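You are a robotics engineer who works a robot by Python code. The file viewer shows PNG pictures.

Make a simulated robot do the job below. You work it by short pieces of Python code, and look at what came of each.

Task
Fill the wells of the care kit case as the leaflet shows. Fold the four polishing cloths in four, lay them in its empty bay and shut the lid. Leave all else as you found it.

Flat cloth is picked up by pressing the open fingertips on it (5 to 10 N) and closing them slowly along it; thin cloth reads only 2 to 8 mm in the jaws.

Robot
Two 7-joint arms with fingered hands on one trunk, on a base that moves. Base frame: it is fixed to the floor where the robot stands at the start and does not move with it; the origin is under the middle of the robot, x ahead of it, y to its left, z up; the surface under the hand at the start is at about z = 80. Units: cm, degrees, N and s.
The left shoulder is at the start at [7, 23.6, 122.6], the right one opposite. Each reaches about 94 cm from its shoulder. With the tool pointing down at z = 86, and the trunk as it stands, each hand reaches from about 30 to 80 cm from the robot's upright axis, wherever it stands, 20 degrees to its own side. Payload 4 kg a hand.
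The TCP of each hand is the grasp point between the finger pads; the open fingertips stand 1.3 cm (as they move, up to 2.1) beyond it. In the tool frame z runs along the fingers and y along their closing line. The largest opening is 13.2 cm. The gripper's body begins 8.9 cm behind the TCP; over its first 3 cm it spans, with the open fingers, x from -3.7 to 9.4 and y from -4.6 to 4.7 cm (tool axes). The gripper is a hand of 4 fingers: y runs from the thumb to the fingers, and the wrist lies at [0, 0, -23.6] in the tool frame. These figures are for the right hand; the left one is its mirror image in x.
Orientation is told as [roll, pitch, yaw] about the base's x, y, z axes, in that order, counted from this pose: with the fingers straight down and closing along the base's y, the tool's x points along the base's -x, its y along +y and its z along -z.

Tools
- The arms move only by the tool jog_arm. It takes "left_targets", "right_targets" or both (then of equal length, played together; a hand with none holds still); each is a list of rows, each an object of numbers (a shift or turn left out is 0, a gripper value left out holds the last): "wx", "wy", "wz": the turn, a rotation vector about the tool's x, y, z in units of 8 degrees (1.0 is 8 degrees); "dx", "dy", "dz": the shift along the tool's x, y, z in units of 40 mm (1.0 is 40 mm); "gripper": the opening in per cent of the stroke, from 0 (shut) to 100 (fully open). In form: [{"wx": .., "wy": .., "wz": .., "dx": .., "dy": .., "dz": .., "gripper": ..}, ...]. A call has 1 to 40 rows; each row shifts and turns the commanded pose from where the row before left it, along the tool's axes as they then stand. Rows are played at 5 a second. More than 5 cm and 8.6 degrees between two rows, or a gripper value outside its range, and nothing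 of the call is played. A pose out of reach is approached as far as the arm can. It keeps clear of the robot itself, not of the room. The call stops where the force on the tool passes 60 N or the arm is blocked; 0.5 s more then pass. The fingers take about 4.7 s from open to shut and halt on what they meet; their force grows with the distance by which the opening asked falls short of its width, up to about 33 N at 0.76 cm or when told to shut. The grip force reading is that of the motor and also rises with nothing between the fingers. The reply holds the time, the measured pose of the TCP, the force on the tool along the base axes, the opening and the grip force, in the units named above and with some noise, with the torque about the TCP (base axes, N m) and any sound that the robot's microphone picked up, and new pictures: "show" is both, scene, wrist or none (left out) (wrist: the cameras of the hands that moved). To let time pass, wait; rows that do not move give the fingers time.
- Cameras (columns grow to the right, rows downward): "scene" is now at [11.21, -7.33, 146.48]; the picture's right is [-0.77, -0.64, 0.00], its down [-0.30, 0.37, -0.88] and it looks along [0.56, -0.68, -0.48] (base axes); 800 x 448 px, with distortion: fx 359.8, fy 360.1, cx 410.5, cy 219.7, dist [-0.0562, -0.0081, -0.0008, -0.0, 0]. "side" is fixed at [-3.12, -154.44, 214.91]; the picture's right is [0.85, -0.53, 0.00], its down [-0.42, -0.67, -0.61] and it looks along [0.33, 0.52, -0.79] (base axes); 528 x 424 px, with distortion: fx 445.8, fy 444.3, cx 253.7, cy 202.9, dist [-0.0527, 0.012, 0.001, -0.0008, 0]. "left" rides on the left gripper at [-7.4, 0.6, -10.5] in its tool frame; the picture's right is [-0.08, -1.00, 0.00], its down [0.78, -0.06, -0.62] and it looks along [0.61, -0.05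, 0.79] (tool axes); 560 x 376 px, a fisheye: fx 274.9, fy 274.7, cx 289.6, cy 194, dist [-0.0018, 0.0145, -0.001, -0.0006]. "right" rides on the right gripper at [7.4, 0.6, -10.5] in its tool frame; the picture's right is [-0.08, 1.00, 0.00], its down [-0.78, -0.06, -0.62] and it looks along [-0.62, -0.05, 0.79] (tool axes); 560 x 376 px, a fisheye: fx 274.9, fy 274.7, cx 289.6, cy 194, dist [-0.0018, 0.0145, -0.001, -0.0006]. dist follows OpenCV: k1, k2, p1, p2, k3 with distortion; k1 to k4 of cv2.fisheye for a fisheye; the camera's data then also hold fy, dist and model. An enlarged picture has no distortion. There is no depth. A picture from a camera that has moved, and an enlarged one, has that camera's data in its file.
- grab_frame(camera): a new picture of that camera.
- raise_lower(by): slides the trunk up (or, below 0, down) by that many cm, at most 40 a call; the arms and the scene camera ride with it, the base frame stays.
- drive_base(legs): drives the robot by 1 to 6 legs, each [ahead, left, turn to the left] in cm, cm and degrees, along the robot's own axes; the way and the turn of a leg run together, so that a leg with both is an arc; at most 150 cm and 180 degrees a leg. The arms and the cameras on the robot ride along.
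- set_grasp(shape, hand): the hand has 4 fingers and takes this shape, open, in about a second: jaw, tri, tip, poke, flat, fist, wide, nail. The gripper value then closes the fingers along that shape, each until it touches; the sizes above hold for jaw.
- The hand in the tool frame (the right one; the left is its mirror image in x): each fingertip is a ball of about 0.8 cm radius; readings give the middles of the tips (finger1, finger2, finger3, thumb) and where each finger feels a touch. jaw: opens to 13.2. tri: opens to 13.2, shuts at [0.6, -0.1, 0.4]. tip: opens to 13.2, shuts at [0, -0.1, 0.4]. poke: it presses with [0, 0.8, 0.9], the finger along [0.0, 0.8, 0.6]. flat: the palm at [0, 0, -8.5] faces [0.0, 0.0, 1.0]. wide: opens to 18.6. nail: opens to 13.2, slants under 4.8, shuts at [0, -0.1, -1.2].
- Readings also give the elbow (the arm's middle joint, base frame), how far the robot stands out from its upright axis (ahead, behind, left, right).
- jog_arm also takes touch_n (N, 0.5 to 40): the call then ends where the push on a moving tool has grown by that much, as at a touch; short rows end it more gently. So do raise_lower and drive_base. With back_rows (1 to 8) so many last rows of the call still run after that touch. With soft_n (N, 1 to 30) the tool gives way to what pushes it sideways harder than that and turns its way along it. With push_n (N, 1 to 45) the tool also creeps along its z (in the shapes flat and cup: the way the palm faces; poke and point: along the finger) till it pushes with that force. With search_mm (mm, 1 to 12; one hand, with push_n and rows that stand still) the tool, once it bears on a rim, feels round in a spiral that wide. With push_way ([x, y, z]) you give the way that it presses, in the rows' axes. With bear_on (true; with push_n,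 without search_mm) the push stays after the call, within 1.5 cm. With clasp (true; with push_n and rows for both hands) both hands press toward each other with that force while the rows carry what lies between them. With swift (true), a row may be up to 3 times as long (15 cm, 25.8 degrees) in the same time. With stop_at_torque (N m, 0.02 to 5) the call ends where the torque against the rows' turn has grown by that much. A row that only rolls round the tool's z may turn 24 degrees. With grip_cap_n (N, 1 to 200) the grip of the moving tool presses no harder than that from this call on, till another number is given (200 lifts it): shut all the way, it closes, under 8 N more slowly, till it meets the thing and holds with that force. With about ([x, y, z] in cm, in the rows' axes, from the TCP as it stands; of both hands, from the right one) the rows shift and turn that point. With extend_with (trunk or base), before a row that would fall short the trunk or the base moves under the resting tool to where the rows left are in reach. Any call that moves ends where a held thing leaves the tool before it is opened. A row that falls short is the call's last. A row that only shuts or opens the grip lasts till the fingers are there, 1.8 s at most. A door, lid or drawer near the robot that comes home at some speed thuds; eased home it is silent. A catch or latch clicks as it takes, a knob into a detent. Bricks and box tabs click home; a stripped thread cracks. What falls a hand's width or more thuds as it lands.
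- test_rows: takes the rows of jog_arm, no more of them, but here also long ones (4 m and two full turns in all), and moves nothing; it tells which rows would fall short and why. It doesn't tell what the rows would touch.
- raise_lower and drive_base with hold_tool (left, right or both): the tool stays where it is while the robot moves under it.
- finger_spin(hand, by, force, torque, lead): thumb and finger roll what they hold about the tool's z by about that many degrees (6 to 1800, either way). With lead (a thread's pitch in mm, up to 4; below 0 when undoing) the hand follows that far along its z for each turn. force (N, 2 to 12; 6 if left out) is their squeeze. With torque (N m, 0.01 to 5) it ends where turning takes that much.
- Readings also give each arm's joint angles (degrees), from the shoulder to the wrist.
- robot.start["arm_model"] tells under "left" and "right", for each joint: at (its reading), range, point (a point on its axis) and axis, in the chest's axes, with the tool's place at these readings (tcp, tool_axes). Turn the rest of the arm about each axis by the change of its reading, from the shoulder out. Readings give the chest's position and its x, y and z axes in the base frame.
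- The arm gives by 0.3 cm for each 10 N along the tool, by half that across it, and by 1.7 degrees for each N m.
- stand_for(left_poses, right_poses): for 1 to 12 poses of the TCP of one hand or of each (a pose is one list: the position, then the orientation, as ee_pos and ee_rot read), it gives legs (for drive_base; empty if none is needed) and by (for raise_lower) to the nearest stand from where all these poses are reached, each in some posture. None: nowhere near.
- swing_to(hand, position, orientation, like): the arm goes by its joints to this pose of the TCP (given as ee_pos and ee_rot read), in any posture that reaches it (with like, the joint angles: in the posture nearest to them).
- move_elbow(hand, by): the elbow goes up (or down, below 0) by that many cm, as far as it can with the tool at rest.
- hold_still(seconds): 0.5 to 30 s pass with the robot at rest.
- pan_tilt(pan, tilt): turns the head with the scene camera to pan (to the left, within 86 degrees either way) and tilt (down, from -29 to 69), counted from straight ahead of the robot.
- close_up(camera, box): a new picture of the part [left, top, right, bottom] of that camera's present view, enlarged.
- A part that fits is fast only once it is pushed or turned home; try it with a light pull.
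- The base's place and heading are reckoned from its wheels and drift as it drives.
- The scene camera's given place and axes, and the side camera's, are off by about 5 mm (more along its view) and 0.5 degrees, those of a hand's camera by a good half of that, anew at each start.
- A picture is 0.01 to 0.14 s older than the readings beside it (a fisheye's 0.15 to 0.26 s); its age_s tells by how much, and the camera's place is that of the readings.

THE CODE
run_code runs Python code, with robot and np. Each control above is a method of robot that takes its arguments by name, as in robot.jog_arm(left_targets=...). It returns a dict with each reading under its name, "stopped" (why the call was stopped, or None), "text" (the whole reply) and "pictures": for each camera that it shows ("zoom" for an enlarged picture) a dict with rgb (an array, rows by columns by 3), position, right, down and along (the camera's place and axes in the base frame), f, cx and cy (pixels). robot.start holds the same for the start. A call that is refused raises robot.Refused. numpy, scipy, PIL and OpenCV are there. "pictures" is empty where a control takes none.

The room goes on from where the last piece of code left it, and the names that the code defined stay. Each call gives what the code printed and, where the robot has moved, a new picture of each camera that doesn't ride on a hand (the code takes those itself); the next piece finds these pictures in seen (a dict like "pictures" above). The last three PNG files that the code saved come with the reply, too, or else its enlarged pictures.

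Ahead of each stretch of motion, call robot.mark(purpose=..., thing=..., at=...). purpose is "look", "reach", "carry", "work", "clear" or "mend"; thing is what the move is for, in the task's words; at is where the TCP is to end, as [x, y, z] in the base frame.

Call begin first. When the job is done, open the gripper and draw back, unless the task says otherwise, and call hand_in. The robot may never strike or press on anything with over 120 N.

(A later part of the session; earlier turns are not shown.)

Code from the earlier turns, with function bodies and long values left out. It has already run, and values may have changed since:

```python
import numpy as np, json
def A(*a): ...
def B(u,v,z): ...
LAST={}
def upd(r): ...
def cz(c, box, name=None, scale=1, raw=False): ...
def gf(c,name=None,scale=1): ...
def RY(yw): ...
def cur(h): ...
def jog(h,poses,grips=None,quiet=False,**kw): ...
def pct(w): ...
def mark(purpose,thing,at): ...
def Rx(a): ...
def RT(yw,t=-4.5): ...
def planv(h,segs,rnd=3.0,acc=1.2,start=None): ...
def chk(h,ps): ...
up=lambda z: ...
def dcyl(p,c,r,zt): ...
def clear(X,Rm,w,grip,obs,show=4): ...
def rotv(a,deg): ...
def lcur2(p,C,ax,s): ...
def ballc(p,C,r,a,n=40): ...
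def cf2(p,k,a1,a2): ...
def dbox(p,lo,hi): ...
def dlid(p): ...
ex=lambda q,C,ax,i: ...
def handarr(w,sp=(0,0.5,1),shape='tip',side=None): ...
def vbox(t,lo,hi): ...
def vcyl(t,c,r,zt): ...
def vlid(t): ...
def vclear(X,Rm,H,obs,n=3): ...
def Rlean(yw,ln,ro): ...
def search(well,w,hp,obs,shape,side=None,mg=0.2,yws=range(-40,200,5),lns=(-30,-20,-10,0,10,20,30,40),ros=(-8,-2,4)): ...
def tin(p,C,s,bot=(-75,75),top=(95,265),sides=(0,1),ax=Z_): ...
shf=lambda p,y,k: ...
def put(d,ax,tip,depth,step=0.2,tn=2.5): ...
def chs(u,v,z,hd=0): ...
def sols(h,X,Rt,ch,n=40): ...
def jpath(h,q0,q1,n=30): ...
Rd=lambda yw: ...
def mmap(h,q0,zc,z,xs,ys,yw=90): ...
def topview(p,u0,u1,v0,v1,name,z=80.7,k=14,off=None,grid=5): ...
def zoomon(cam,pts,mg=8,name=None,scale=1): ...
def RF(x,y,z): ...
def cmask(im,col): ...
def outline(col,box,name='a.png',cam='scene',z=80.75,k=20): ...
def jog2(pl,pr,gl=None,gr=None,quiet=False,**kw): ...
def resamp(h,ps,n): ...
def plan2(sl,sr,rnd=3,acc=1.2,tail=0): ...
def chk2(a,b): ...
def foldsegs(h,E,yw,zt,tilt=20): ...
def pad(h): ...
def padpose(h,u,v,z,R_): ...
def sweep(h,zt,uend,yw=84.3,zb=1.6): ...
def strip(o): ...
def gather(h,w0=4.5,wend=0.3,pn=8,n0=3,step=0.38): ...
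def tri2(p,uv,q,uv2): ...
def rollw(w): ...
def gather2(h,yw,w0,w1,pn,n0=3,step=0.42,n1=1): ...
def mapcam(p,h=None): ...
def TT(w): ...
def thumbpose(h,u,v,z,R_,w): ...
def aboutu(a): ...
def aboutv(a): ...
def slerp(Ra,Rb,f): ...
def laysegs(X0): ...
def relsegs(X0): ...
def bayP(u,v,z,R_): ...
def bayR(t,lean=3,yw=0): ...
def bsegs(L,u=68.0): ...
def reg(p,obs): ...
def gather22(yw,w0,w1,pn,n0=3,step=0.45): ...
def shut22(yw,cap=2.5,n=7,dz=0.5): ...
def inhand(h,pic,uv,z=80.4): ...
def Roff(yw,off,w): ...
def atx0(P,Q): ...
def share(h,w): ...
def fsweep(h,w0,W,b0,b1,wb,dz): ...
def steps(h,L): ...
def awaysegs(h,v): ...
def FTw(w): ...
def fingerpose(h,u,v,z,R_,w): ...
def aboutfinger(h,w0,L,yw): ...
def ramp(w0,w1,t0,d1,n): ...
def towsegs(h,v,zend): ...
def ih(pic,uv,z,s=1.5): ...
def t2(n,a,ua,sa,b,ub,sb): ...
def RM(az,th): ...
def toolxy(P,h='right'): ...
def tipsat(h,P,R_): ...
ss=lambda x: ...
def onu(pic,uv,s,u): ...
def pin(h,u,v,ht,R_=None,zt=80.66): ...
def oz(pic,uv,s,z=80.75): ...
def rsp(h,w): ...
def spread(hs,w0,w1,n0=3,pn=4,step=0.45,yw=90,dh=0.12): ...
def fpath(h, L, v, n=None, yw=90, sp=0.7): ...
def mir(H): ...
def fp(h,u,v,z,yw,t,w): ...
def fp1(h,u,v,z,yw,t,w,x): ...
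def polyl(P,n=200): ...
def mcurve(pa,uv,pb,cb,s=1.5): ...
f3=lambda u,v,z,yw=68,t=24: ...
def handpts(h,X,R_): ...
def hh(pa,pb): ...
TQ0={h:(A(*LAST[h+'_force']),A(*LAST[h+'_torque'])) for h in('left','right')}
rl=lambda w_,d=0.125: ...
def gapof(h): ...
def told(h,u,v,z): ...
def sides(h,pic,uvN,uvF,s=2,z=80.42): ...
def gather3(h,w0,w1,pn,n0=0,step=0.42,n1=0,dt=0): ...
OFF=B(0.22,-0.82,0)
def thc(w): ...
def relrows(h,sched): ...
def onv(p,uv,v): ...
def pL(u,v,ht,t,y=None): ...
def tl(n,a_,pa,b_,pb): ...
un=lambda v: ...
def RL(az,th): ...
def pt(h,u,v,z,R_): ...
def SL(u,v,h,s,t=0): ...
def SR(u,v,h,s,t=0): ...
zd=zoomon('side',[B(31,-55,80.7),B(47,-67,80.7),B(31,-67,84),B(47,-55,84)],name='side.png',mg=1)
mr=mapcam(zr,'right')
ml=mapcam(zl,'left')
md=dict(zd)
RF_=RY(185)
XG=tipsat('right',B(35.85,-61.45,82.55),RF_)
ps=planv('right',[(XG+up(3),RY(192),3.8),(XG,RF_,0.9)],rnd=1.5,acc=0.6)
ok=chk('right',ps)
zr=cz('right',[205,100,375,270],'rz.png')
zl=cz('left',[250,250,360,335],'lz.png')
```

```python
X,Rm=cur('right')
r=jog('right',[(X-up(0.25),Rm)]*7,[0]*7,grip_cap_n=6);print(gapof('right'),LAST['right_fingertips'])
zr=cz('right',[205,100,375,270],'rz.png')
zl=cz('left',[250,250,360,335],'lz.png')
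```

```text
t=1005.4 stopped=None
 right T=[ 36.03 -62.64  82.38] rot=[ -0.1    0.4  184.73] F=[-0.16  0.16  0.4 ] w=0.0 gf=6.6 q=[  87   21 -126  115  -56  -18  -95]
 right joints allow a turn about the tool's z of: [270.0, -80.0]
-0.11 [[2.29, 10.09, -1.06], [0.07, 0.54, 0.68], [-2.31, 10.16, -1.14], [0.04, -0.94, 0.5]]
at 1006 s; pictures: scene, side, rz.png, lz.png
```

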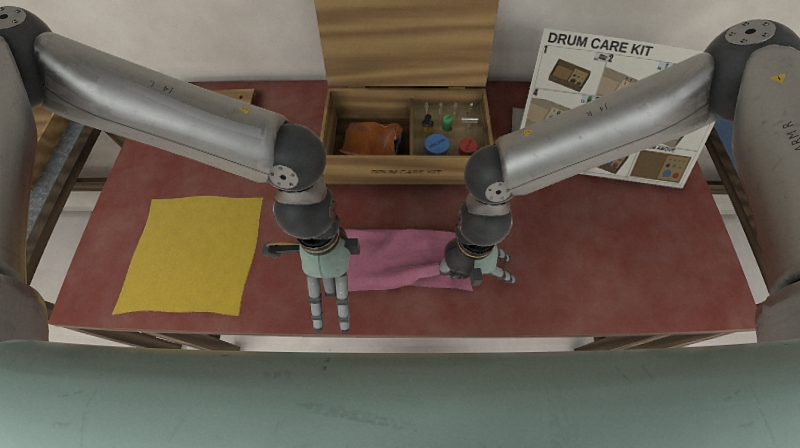

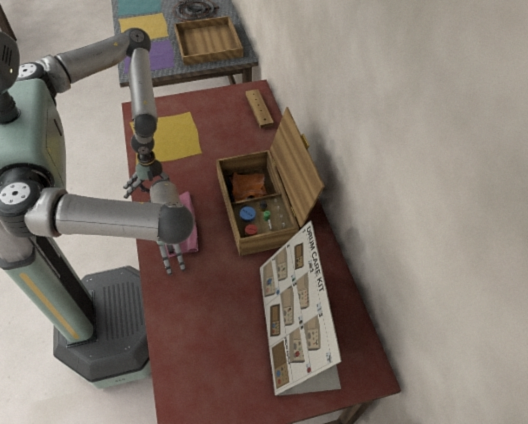

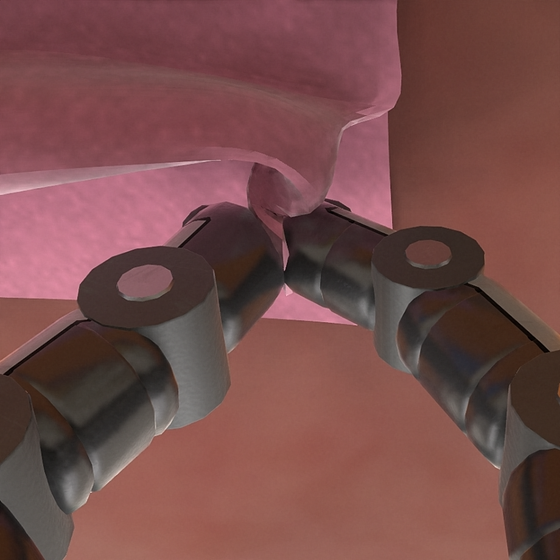

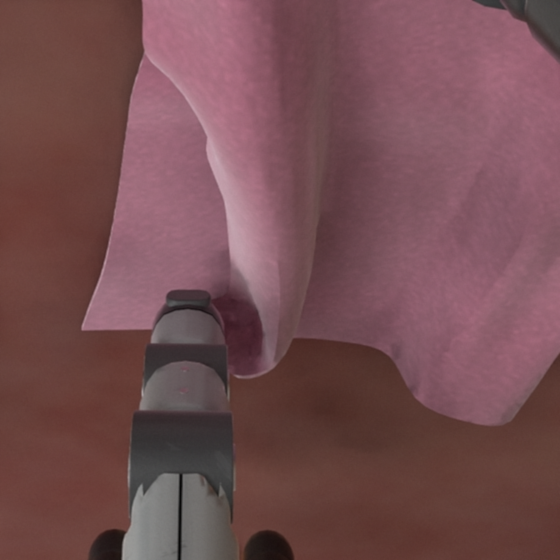

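```python
X,Rm=cur('right')
ps=[(X+B(du,dv,dz),Rm) for du,dv,dz in((-0.1,0,0.4),(-0.4,-0.2,0.9),(-0.9,-0.5,1.3),(-1.4,-0.8,1.4),(-1.8,-1.0,1.3),(-2.1,-1.1,1.0),(-2.1,-1.1,1.0))]
r=jog('right',ps)
zr=cz('right',[130,30,430,330],'rz.png')
zl=cz('left',[250,210,400,335],'lz.png')
zs=zoomon('scene',[B(28,-32,80.7),B(50,-67,80.7),B(28,-67,80.7),B(50,-32,84)],name='sz.png',mg=3)
```

```text
t=1007.3 stopped=None
 right T=[ 33.94 -63.78  83.32] rot=[ -0.1    0.4  184.73] F=[-0.09  0.29  0.4 ] w=0.0 gf=6.3 q=[  87   23 -127  120  -57  -21  -93]
 right joints allow a turn about the tool's z of: [270.0, -80.0]
at 1007 s; pictures: scene, side, rz.png, lz.png, sz.png
```

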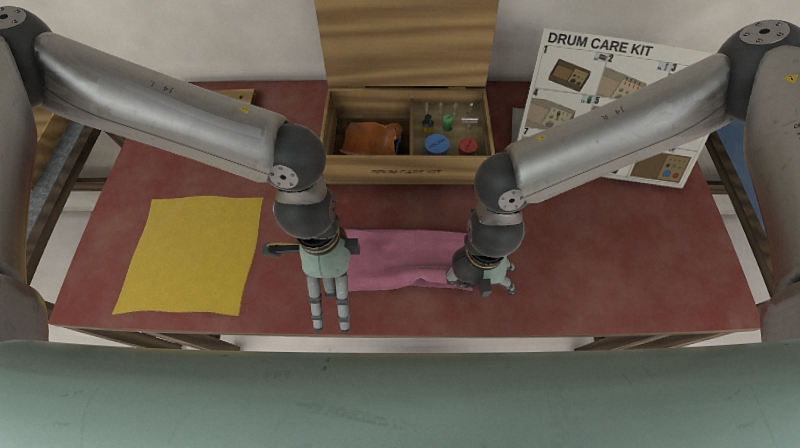

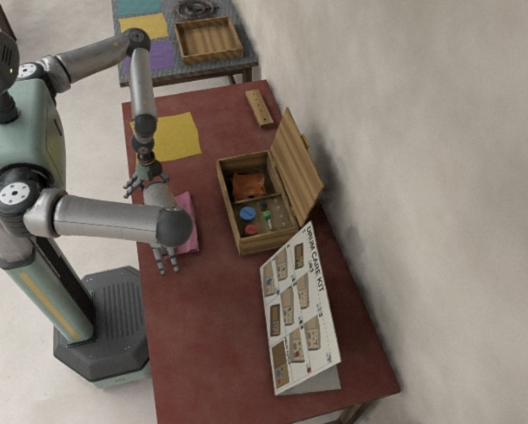

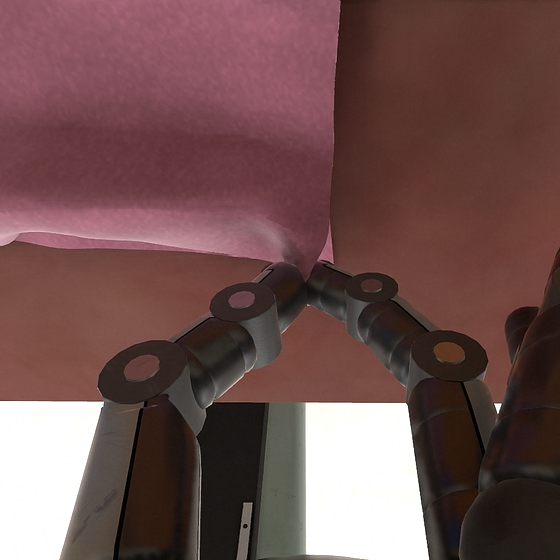

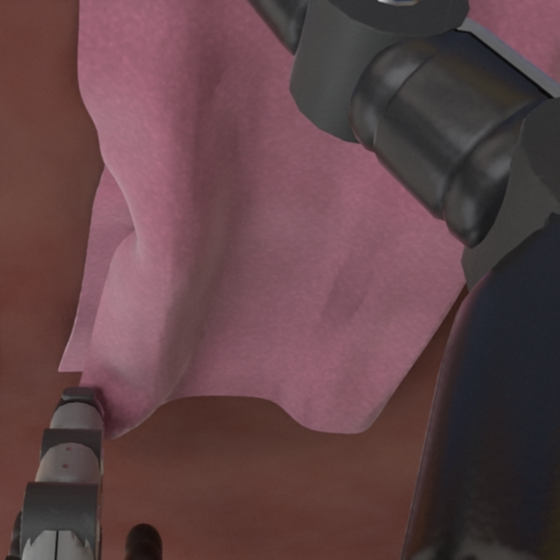

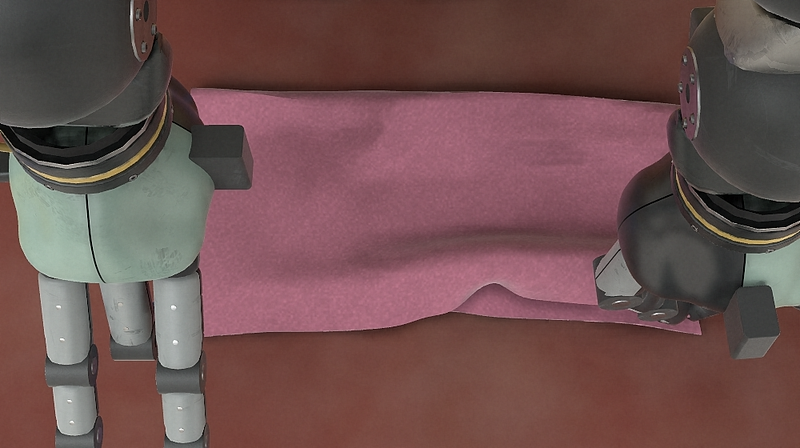

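```python
X,Rm=cur('right')
ps=planv('right',[(X+B(0.7,-0.3,3.2),Rm,0.8)],acc=0.3)
r=jog('right',ps+[ps[-1]])
zl=cz('left',[250,210,400,350],'lz.png')
zs=zoomon('scene',[B(28,-32,80.7),B(50,-67,80.7),B(28,-67,80.7),B(50,-32,84)],name='sz.png',mg=3)
```

```text
t=1008.8 stopped=None
 right T=[ 34.59 -64.03  86.56] rot=[ -0.1    0.4  184.73] F=[-0.12  0.38  0.2 ] w=0.0 gf=5.9 q=[  92   24 -125  124  -59  -17  -90]
 right joints allow a turn about the tool's z of: [270.0, -80.0]
at 1009 s; pictures: scene, side, lz.png, sz.png
```

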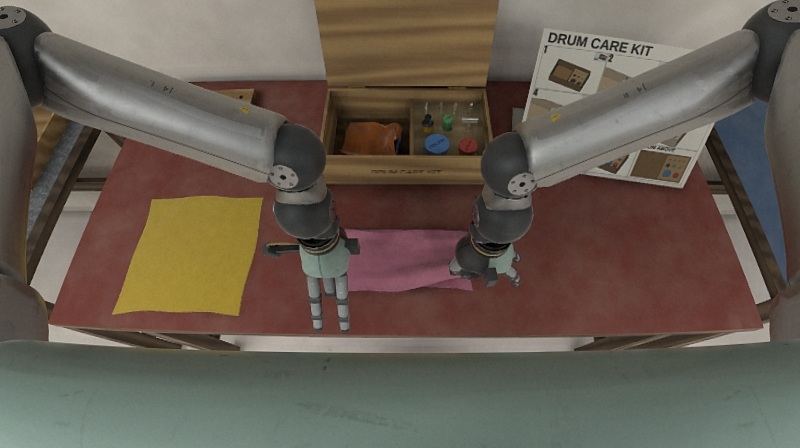

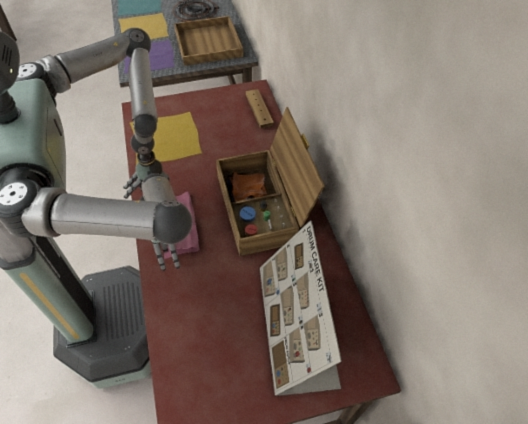

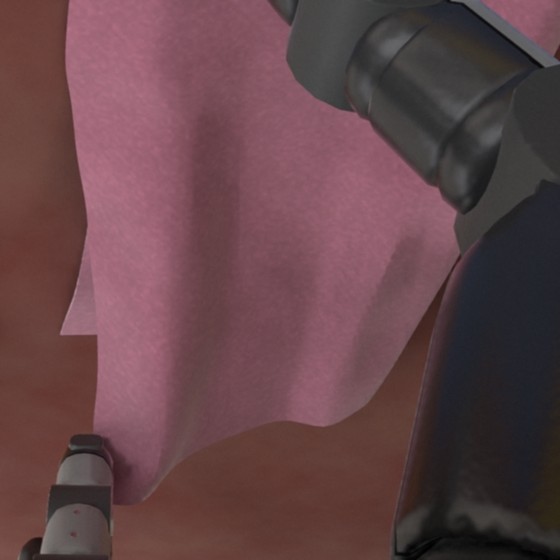

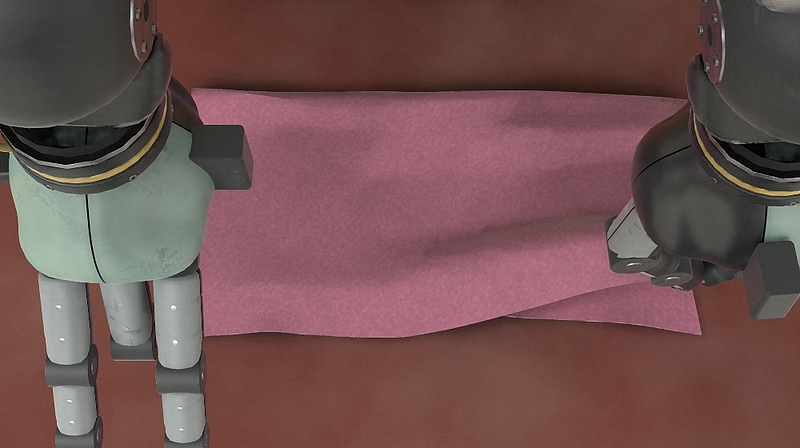

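```python
X,Rm=cur('right');XE=tipsat('right',B(33.7,-63.0,82.6),Rm)
ps=planv('right',[(XE,Rm,0.8)],acc=0.3);k=len(ps)
ps+=[(XE+B(du,dv,dz),Rm) for du,dv,dz in((0,-0.1,0),(-0.2,-0.4,0),(-0.5,-0.8,0.1),(-0.9,-1.2,0.4),(-1.2,-1.5,1.2),(-1.2,-1.8,2.6),(-1.0,-2.2,4.2),(-0.8,-2.5,5.2))]
mark('clear','pink polishing cloth',ps[-1][0])
r=jog('right',ps,[None]*k+[pct(w) for w in(1,1.6,2.2,2.8,3.2,3.2,3.2,3.2)])
zl=cz('left',[250,100,470,350],'lz.png')
zs=zoomon('scene',[B(28,-32,80.7),B(50,-67,80.7),B(28,-67,80.7),B(50,-32,84)],name='sz.png',mg=3)
p=gf('right','r.png',2)
```

```text
t=1012.4 stopped=None
 right T=[ 33.   -66.73  87.85] rot=[ -0.2    0.3  184.73] F=[-0.06  0.19  0.4 ] w=3.14 gf=0.0 q=[  93   30 -125  129  -61  -19  -91]
 right joints allow a turn about the tool's z of: [260.0, -80.0]
at 1012 s; pictures: scene, side, lz.png, sz.png, r.png
```

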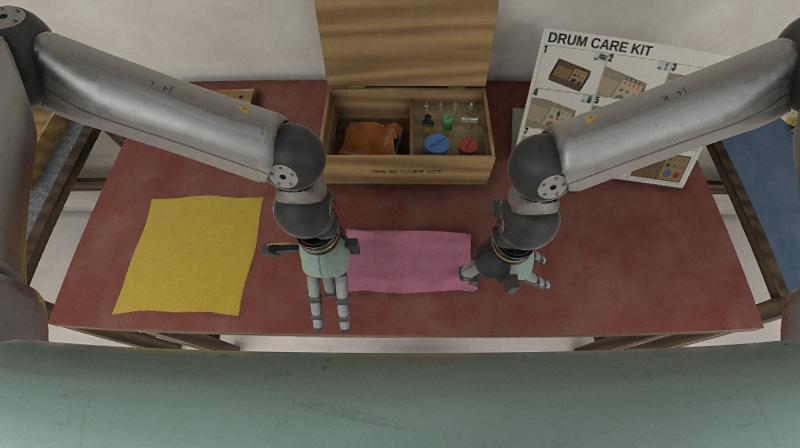

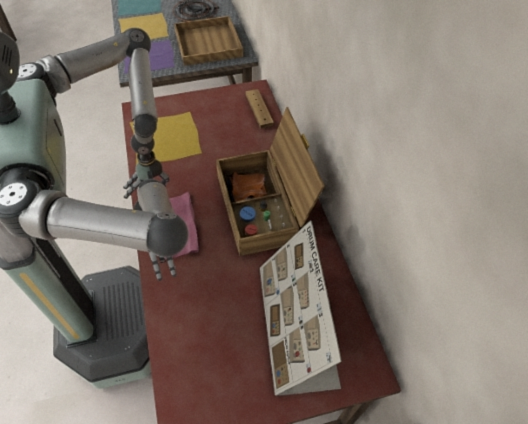

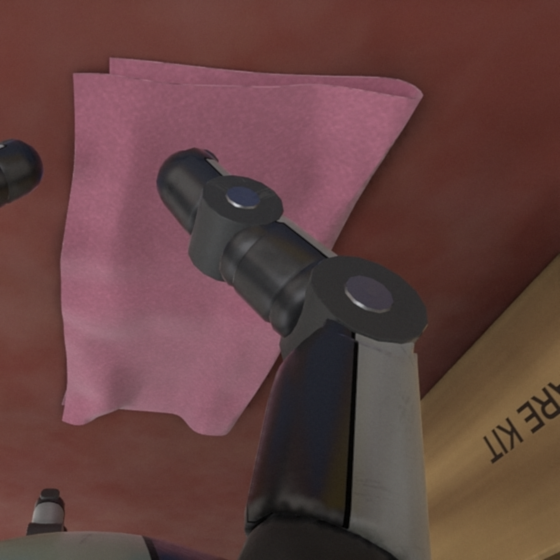

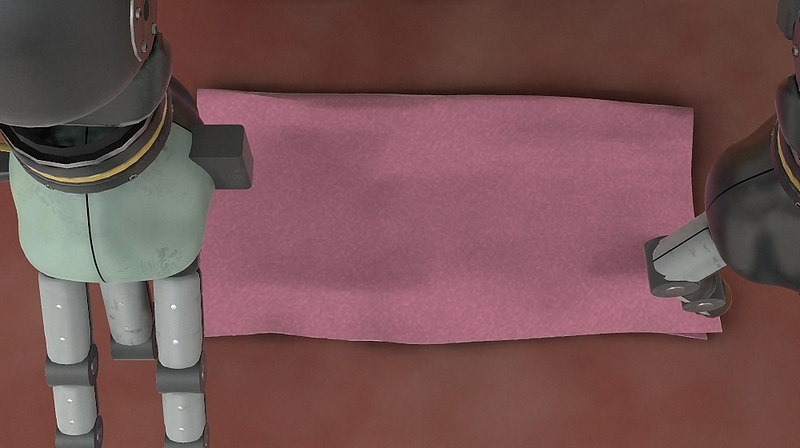

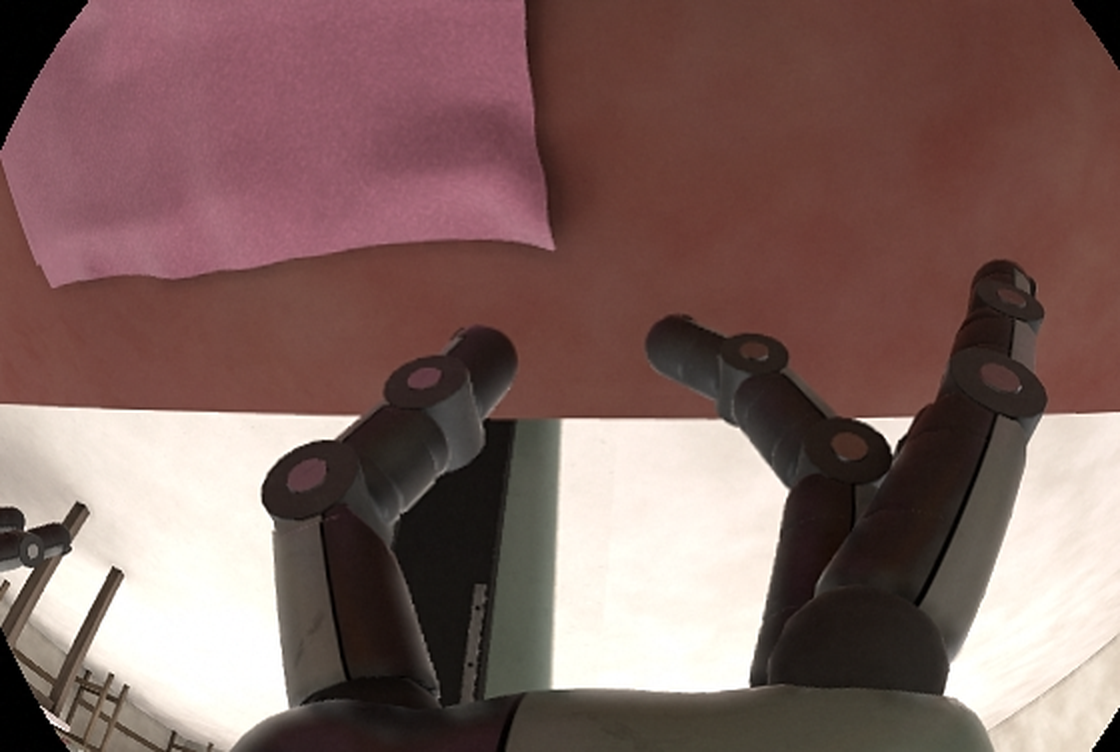

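```python
ms=mapcam(zs);ml=mapcam(zl,'left')
P={n:oz(pic,uv,1,z) for n,pic,uv,z in(('foldL',ms,(197,89),81.3),('foldL2',ml,(422,95),81.2),('foldR',ms,(693,107),81.3),('topR',ms,(722,332),81.3),('botR',ms,(707,339),80.75),('topL',ml,(74,72),80.9),('botL',ml,(109,57),80.75),('foldM',ms,(450,95),81.3),('freeM',ms,(450,342),80.9))}
for k,v in P.items(): print(k,v)
Lc=(P['foldL']+P['foldL2']+P['topL']+P['botL'])/4;Rc=(2*P['foldR']+P['topR']+P['botR'])/4;print(Lc,Rc,(Lc+Rc)/2,-np.degrees(np.arctan2((Lc-Rc)[0],(Lc-Rc)[1])))
```

```text
foldL [ 46.42 -37.33  81.3 ]
foldL2 [ 46.77 -37.93  81.2 ]
foldR [ 45.26 -64.39  81.3 ]
topR [ 32.72 -64.83  81.3 ]
botR [ 32.53 -64.14  80.75]
topL [ 32.82 -38.25  80.9 ]
botL [ 34.15 -37.58  80.75]
foldM [ 46.02 -51.18  81.3 ]
freeM [ 32.36 -51.16  80.9 ]
[ 40.04 -37.77  81.04] [ 38.94 -64.44  81.16] [ 39.49 -51.1   81.1 ] -2.3568965163258904
at 1012 s; pictures: none, as the robot has not moved
```

```python
yw=-2.4;R8=RT(yw,rollw(5.6)+0.4);XC=told('left',39.6,-51.05,82.6)
mark('reach','pink polishing cloth',XC)
upd(robot.set_grasp(shape='jaw',hand='left'));upd(robot.set_grasp(shape='jaw',hand='right'))
Xl,Rl=cur('left');Xr,Rr=cur('right')
sl=[(told('left',37.5,-45.5,89),RT(35,0),4),(XC+up(3.5),R8,3.5),(XC,R8,1.3)]
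sr=[(RF(36,-20,93),RY(140),4),(RF(40,-26,97),RY(90),3.8)]
a=planv('left',sl,rnd=3,acc=0.9);b=planv('right',sr,rnd=3,acc=1.0);print(len(a),len(b))
n=max(len(a),len(b))+2;a+= [a[-1]]*(n-len(a));b+=[b[-1]]*(n-len(b))
ok=chk2(a,b);print(ok,min(hh(x,y)[0] for x,y in zip(a,b)))
if ok:
    r=jog2(a,b,[pct(max(5.6,13.1-0.55*(i+1))) for i in range(n)],[pct(max(5,13.1-0.55*(i+1))) for i in range(n)],grip_cap_n=200)
    TQ0['left']=(A(*LAST['left_force']),A(*LAST['left_torque']));print(LAST['left_fingertips'])
    pl=gf('left','l.png',2)
    zs=zoomon('scene',[B(28,-32,80.7),B(50,-67,80.7),B(28,-67,80.7),B(50,-32,84)],name='sz.png',mg=3)
```

```text
20 18
True 16.8
t=1019.4 stopped=None
 left T=[ 40.17 -52.03  82.71] rot=[ 0.7   0.1  -2.17] F=[-0.75  0.39  0.4 ] w=5.57 gf=0.0 q=[  88    3 -126   99  -55   -7  -88]
 right T=[ 39.55 -77.99  96.99] rot=[-0.1  -0.1  89.73] F=[-0.5   0.26  0.4 ] w=4.93 gf=0.0 q=[ 105   54 -120  128  -71   -4  -18]
 left joints allow a turn about the tool's z of: [90.0, -270.0]
 right joints allow a turn about the tool's z of: [190.0, -150.0]
[[-2.3, 3.6, 0.52], [0.01, 3.54, 0.48], [2.23, 3.64, 0.46], [-0.02, -3.78, 0.32]]
at 1019 s; pictures: scene, side, l.png, sz.png
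```

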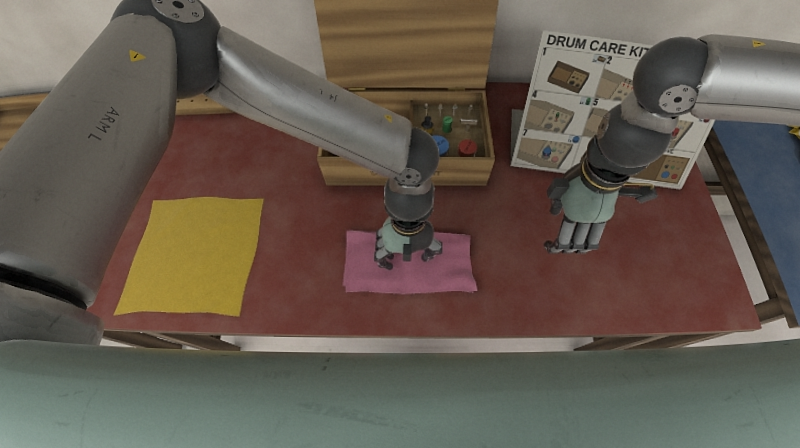

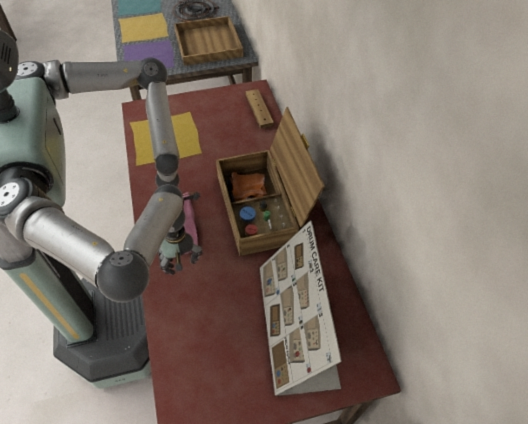

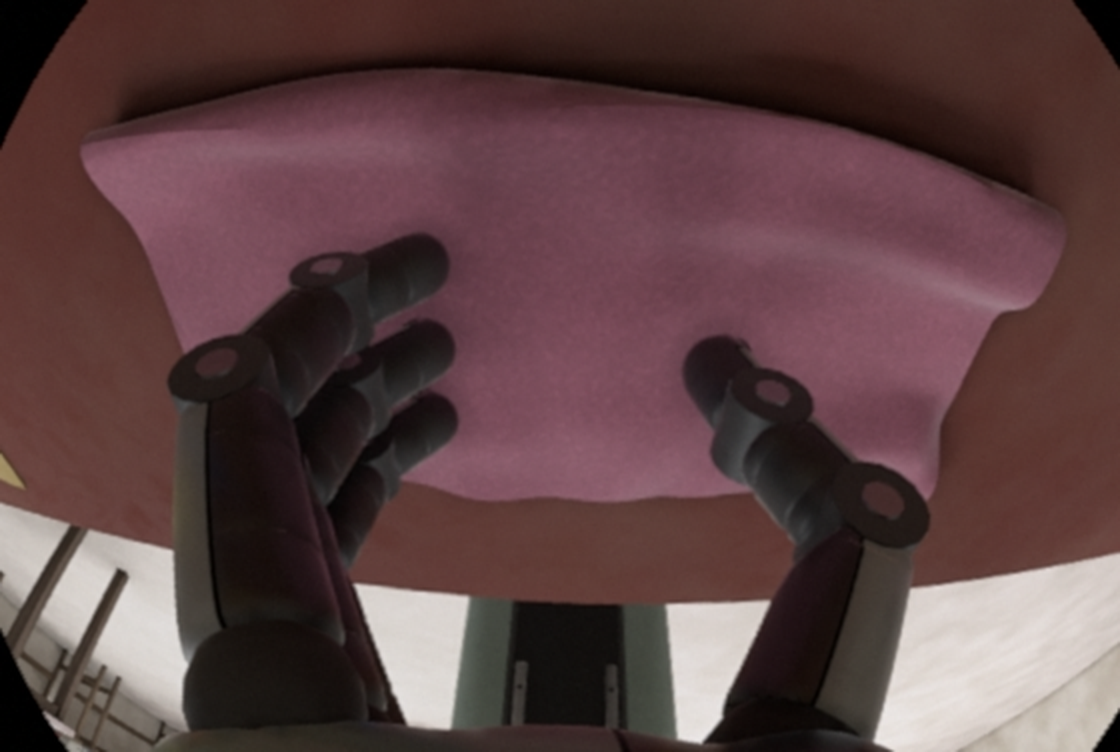

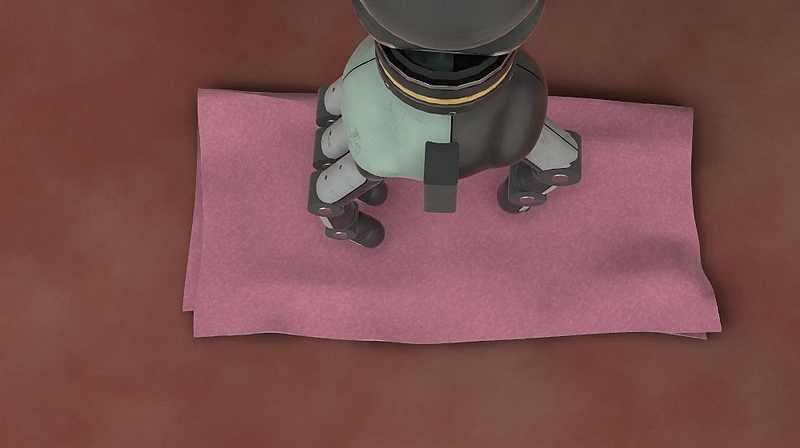

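```python
o=sides('left',pl,(163,300),(968,365),z=80.6);sides('left',pl,(83,148),(1066,228),z=81.4)
c=(o[0][1]+o[1][1])/2+0.12;print(c)
X,Rm=cur('left');X1=X+Rm[:,1]*float(np.clip(c,-0.5,0.5));X1[2]=81.9
mark('work','pink polishing cloth',X1)
r=jog('left',[((X+X1)/2,Rm),(X1,Rm)]+[(X1,Rm)]*3,push_n=7,grip_cap_n=200);share('left',5.6)
```

```text
left near (tool x,y,z) [-0.23 12.97  2.27] far [ -0.03 -13.24   1.95] centre y -0.13 len 26.21
left near (tool x,y,z) [-5.65 13.84  1.47] far [ -5.61 -13.84   1.13] centre y 0.0 len 27.68
-0.014999999999999791
t=1020.6 stopped=None
 left T=[ 40.15 -52.12  81.7 ] rot=[ 0.6   0.   -2.27] F=[-1.5  1.1  8.9] w=5.63 gf=0.1 q=[  87    3 -126   98  -55   -7  -88]
 left joints allow a turn about the tool's z of: [90.0, -270.0]
left Fz 8.5 Fy 0.8 centre of pressure y -0.5 of +- 3.8 [[-2.3, 3.6, 0.52], [-0.01, 3.63, 0.5], [2.23, 3.64, 0.46], [0.08, -3.76, 0.25]]
at 1021 s; pictures: scene, side
```

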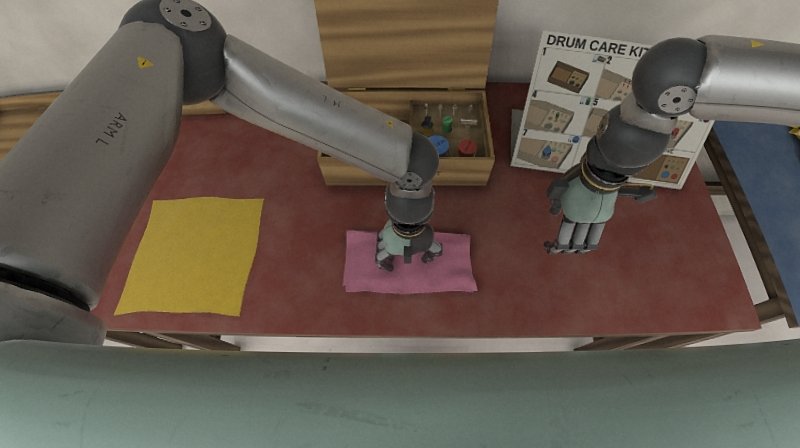

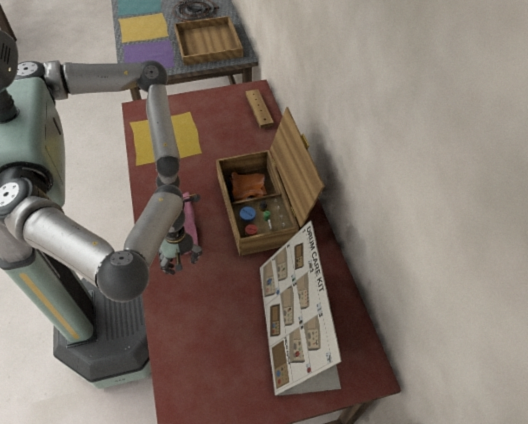

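```python
def gatherT(h,w0,w1,pn,step=0.36,extra=-0.5,k=1.0,n1=1):
    X,Rm=cur(h);ey=Rm[:,1].copy();ey[2]=0;ey=un(ey);n=int(np.ceil((w0-w1)/step));W=list(np.linspace(w0,w1,n+1)[1:])
    f=lambda w:(X-ey*k*(w0-w)/2,Rm@Rx(rollw(w)-rollw(w0)+extra*(w0-w)/(w0-w1)))
    r=jog(h,[f(w) for w in W]+[f(w1)]*n1,[pct(w) for w in W]+[None]*n1,push_n=pn,grip_cap_n=200);return r
r=gatherT('left',5.6,2.0,7);share('left',2.0)
pl=gf('left','l.png',2)
zs=zoomon('scene',[B(28,-32,80.7),B(50,-67,80.7),B(28,-67,80.7),B(50,-32,84)],name='sz.png',mg=3)
z4=zoomon('right',[B(30,-40,80.7),B(48,-66,80.7),B(30,-66,85),B(48,-40,85)],name='rz.png')
```

```text
t=1023.3 stopped=None
 left T=[ 40.06 -53.8   81.56] rot=[ 2.5   0.2  -2.07] F=[-1.25  1.28  7.  ] w=1.02 gf=3.4 q=[  86   -1 -126   94  -57   -6  -87]
 left joints allow a turn about the tool's z of: [100.0, -270.0]
left Fz 6.6 Fy 1.2 centre of pressure y 1.19 of +- 1.9 [[-2.32, 0.95, 0.31], [0.02, 1.38, 0.47], [2.25, 1.1, 0.19], [0.0, -0.57, 0.0]]
at 1024 s; pictures: scene, side, l.png, sz.png, rz.png
```

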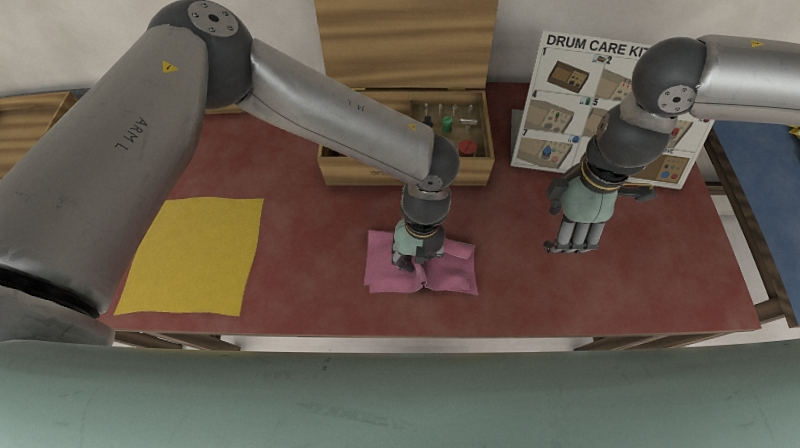

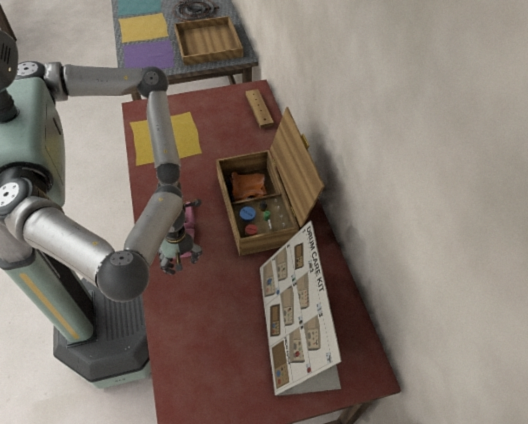

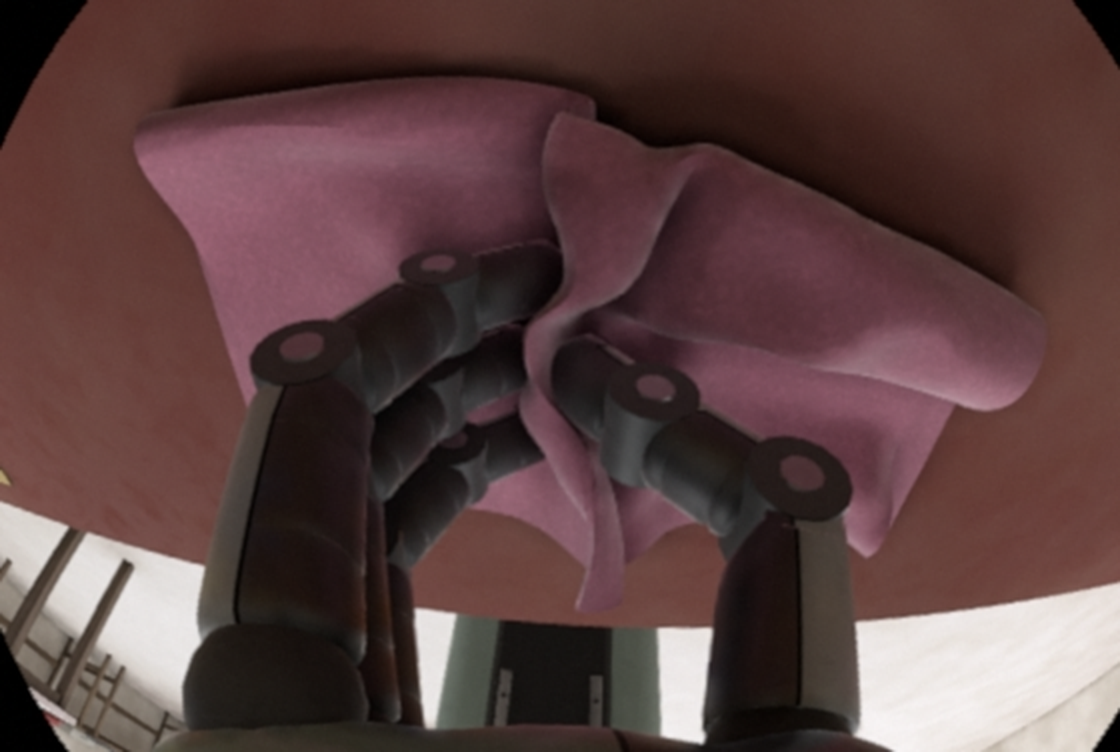

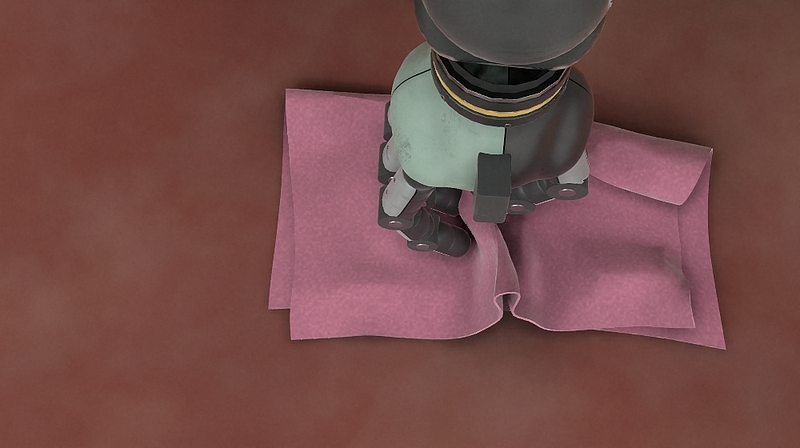

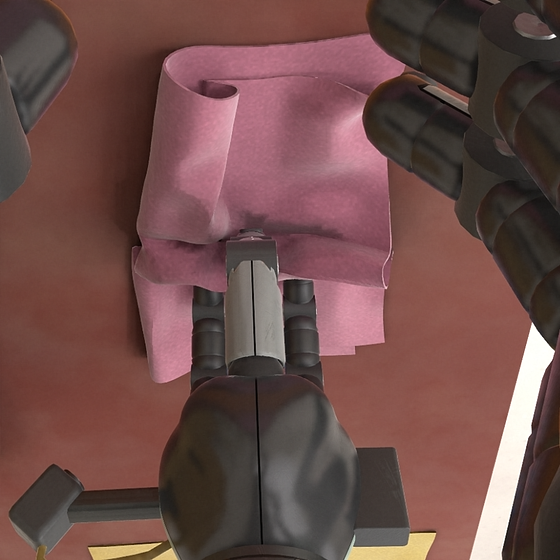

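```python
X,Rm=cur('left');ey=un(Rm[:,1]*A(1,1,0))
mark('mend','pink polishing cloth',X+up(.9)-ey*0.8)
R1=RT(yw,-2)
ps=[(X+up(z)-ey*d,R1) for z,d in((0.3,0),(0.6,0.1),(0.8,0.35),(0.9,0.6),(0.9,0.8),(0.9,0.8),(0.9,0.8))]
r=jog('left',ps,[pct(w) for w in(2.0,2.0,2.4,2.9,3.4,3.4,3.4)]);print(LAST['left_fingertips'])
pl=gf('left','l.png',2)
zs=zoomon('scene',[B(28,-32,80.7),B(50,-67,80.7),B(28,-67,80.7),B(50,-32,84)],name='sz.png',mg=3)
z4=zoomon('right',[B(30,-40,80.7),B(48,-66,80.7),B(30,-66,85),B(48,-40,85)],name='rz.png')
```

```text
t=1025.3 stopped=None
 left T=[ 40.02 -54.64  82.21] rot=[ 1.7  -0.3  -2.47] F=[-0.69  0.2   0.6 ] w=3.26 gf=0.1 q=[  87   -2 -125   95  -57   -6  -86]
 left joints allow a turn about the tool's z of: [100.0, -270.0]
[[-2.32, 2.55, 0.52], [-0.03, 2.36, 0.5], [2.31, 2.58, 0.46], [-0.02, -2.59, 0.31]]
at 1025 s; pictures: scene, side, l.png, sz.png, rz.png
```

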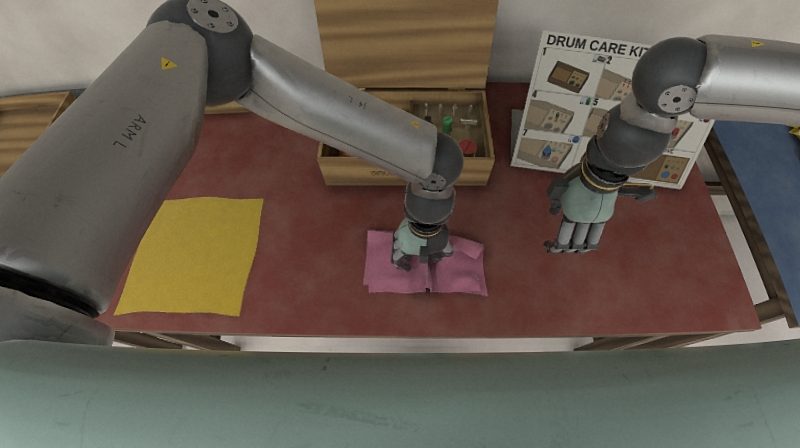

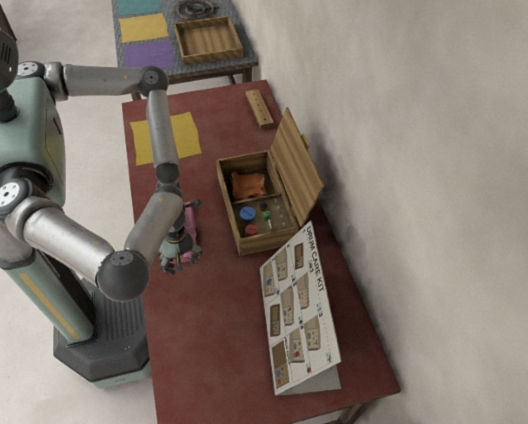

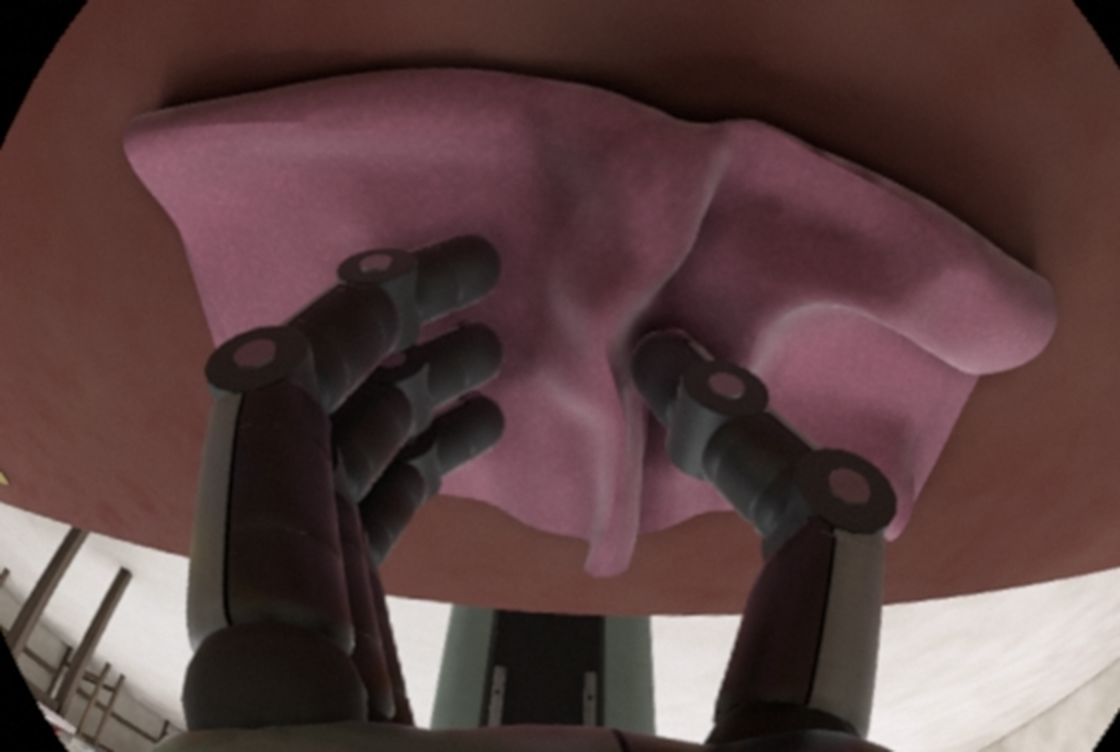

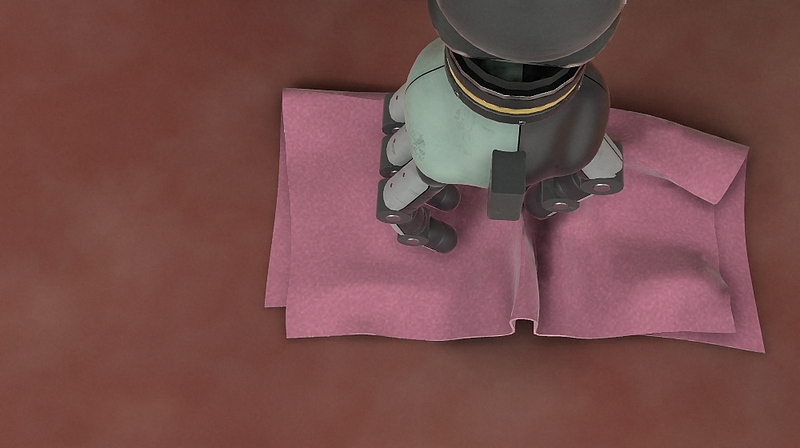

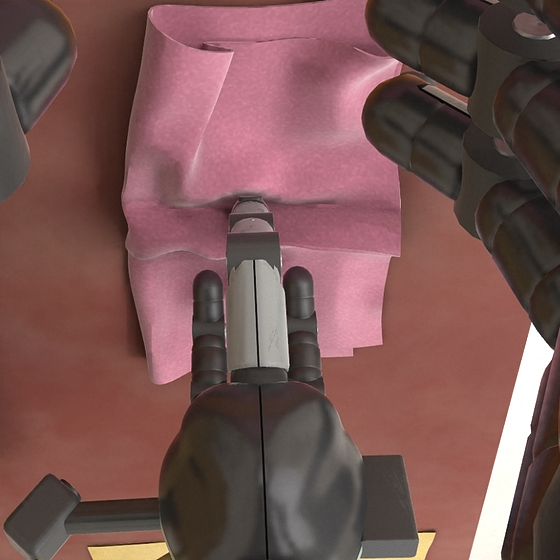

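```python
bx=[B(30,-60,80.7),B(45,-69,80.7),B(30,-69,84),B(45,-60,84)]
zs=zoomon('scene',bx,name='sz.png',mg=2);zr=zoomon('right',bx,name='rz.png',mg=2);zl=cz('left',[400,110,545,290],'lz.png')
```

```text
at 1025 s; pictures: sz.png, rz.png, lz.png
```

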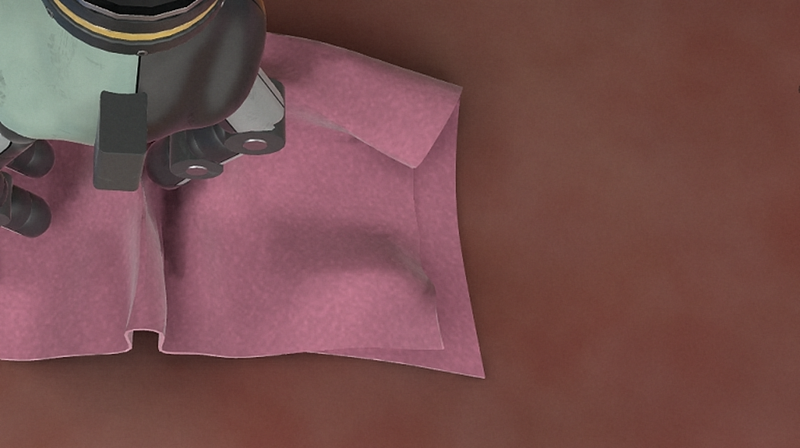

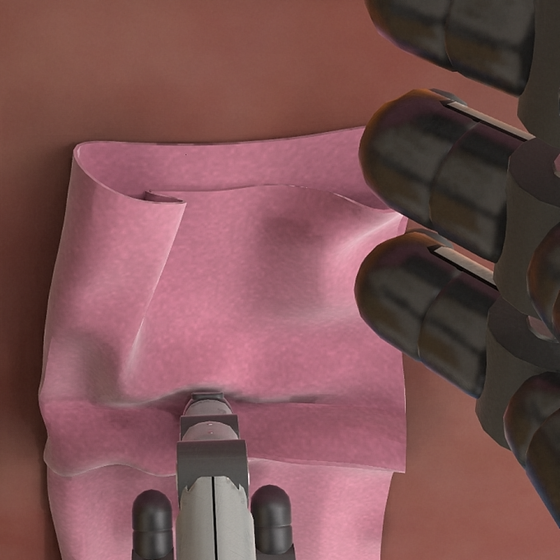

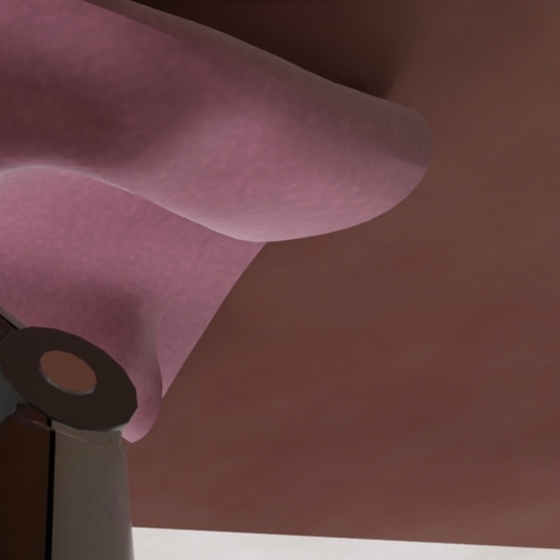

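```python
mr=mapcam(zr,'right');ml=mapcam(zl,'left');ms=mapcam(zs)
for a_,b_ in(((385,210),(436,305)),((365,205),(433,290)),((345,196),(428,275)),((300,185),(420,240)),((403,214),(443,349))): t2('%s'%(b_,),ms,b_,1,mr,a_,1)
t2('corner',ms,(443,349),1,ml,(130,442),1);t2('peak',ms,(434,295),1,ml,(160,390),1)
t2('overhang',ms,(416,167),1,mr,(185,205),1);t2('overhang',ms,(416,167),1,ml,(262,241),1);t2('tube far',ms,(462,90),1,mr,(75,152),1);t2('tube far',ms,(462,90),1,ml,(430,145),1)
print('bottom corner',oz(ms,(485,378),1),'Z inner',oz(mr,(147,192),1,80.9),'bottom fold end',oz(mr,(95,141),1))
```

```text
(436, 305) [ 33.83 -65.12  82.79] 0.02
(433, 290) [ 34.46 -65.11  82.54] 0.12
(428, 275) [ 35.16 -65.07  82.11] 0.31
(420, 240) [ 36.69 -65.01  81.52] 0.59
(443, 349) [ 32.34 -65.28  82.46] 1.03
corner [ 32.39 -65.32  82.28] 0.37
peak [ 34.46 -65.24  81.97] 0.52
overhang [ 39.53 -65.11  81.55] 0.24
overhang [ 39.45 -65.07  81.75] 0.77
tube far [ 42.75 -67.17  81.32] 0.16
tube far [ 42.35 -66.98  82.21] 0.34
bottom corner [ 31.79 -67.02  80.75] Z inner [ 40.93 -65.11  80.9 ] bottom fold end [ 42.32 -67.06  80.75]
at 1025 s; pictures: none, as the robot has not moved
```

```python
import inspect
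S=zoomon('scene',[B(u,v,80.7)+OFF for u in(28,50) for v in(-38,-72)],8,'/tmp/a.png')
Rr=gf('right','/tmp/b.png',2)
Lp=gf('left','/tmp/c.png',2)
print(LAST['right_fingertips'],LAST['right_width'])
```

```text
[[2.35, 3.18, 0.55], [0.0, 3.17, 0.56], [-2.33, 3.34, 0.49], [-0.06, -3.42, 0.27]] 4.93
at 1025 s; pictures: a.png, b.png, c.png
```

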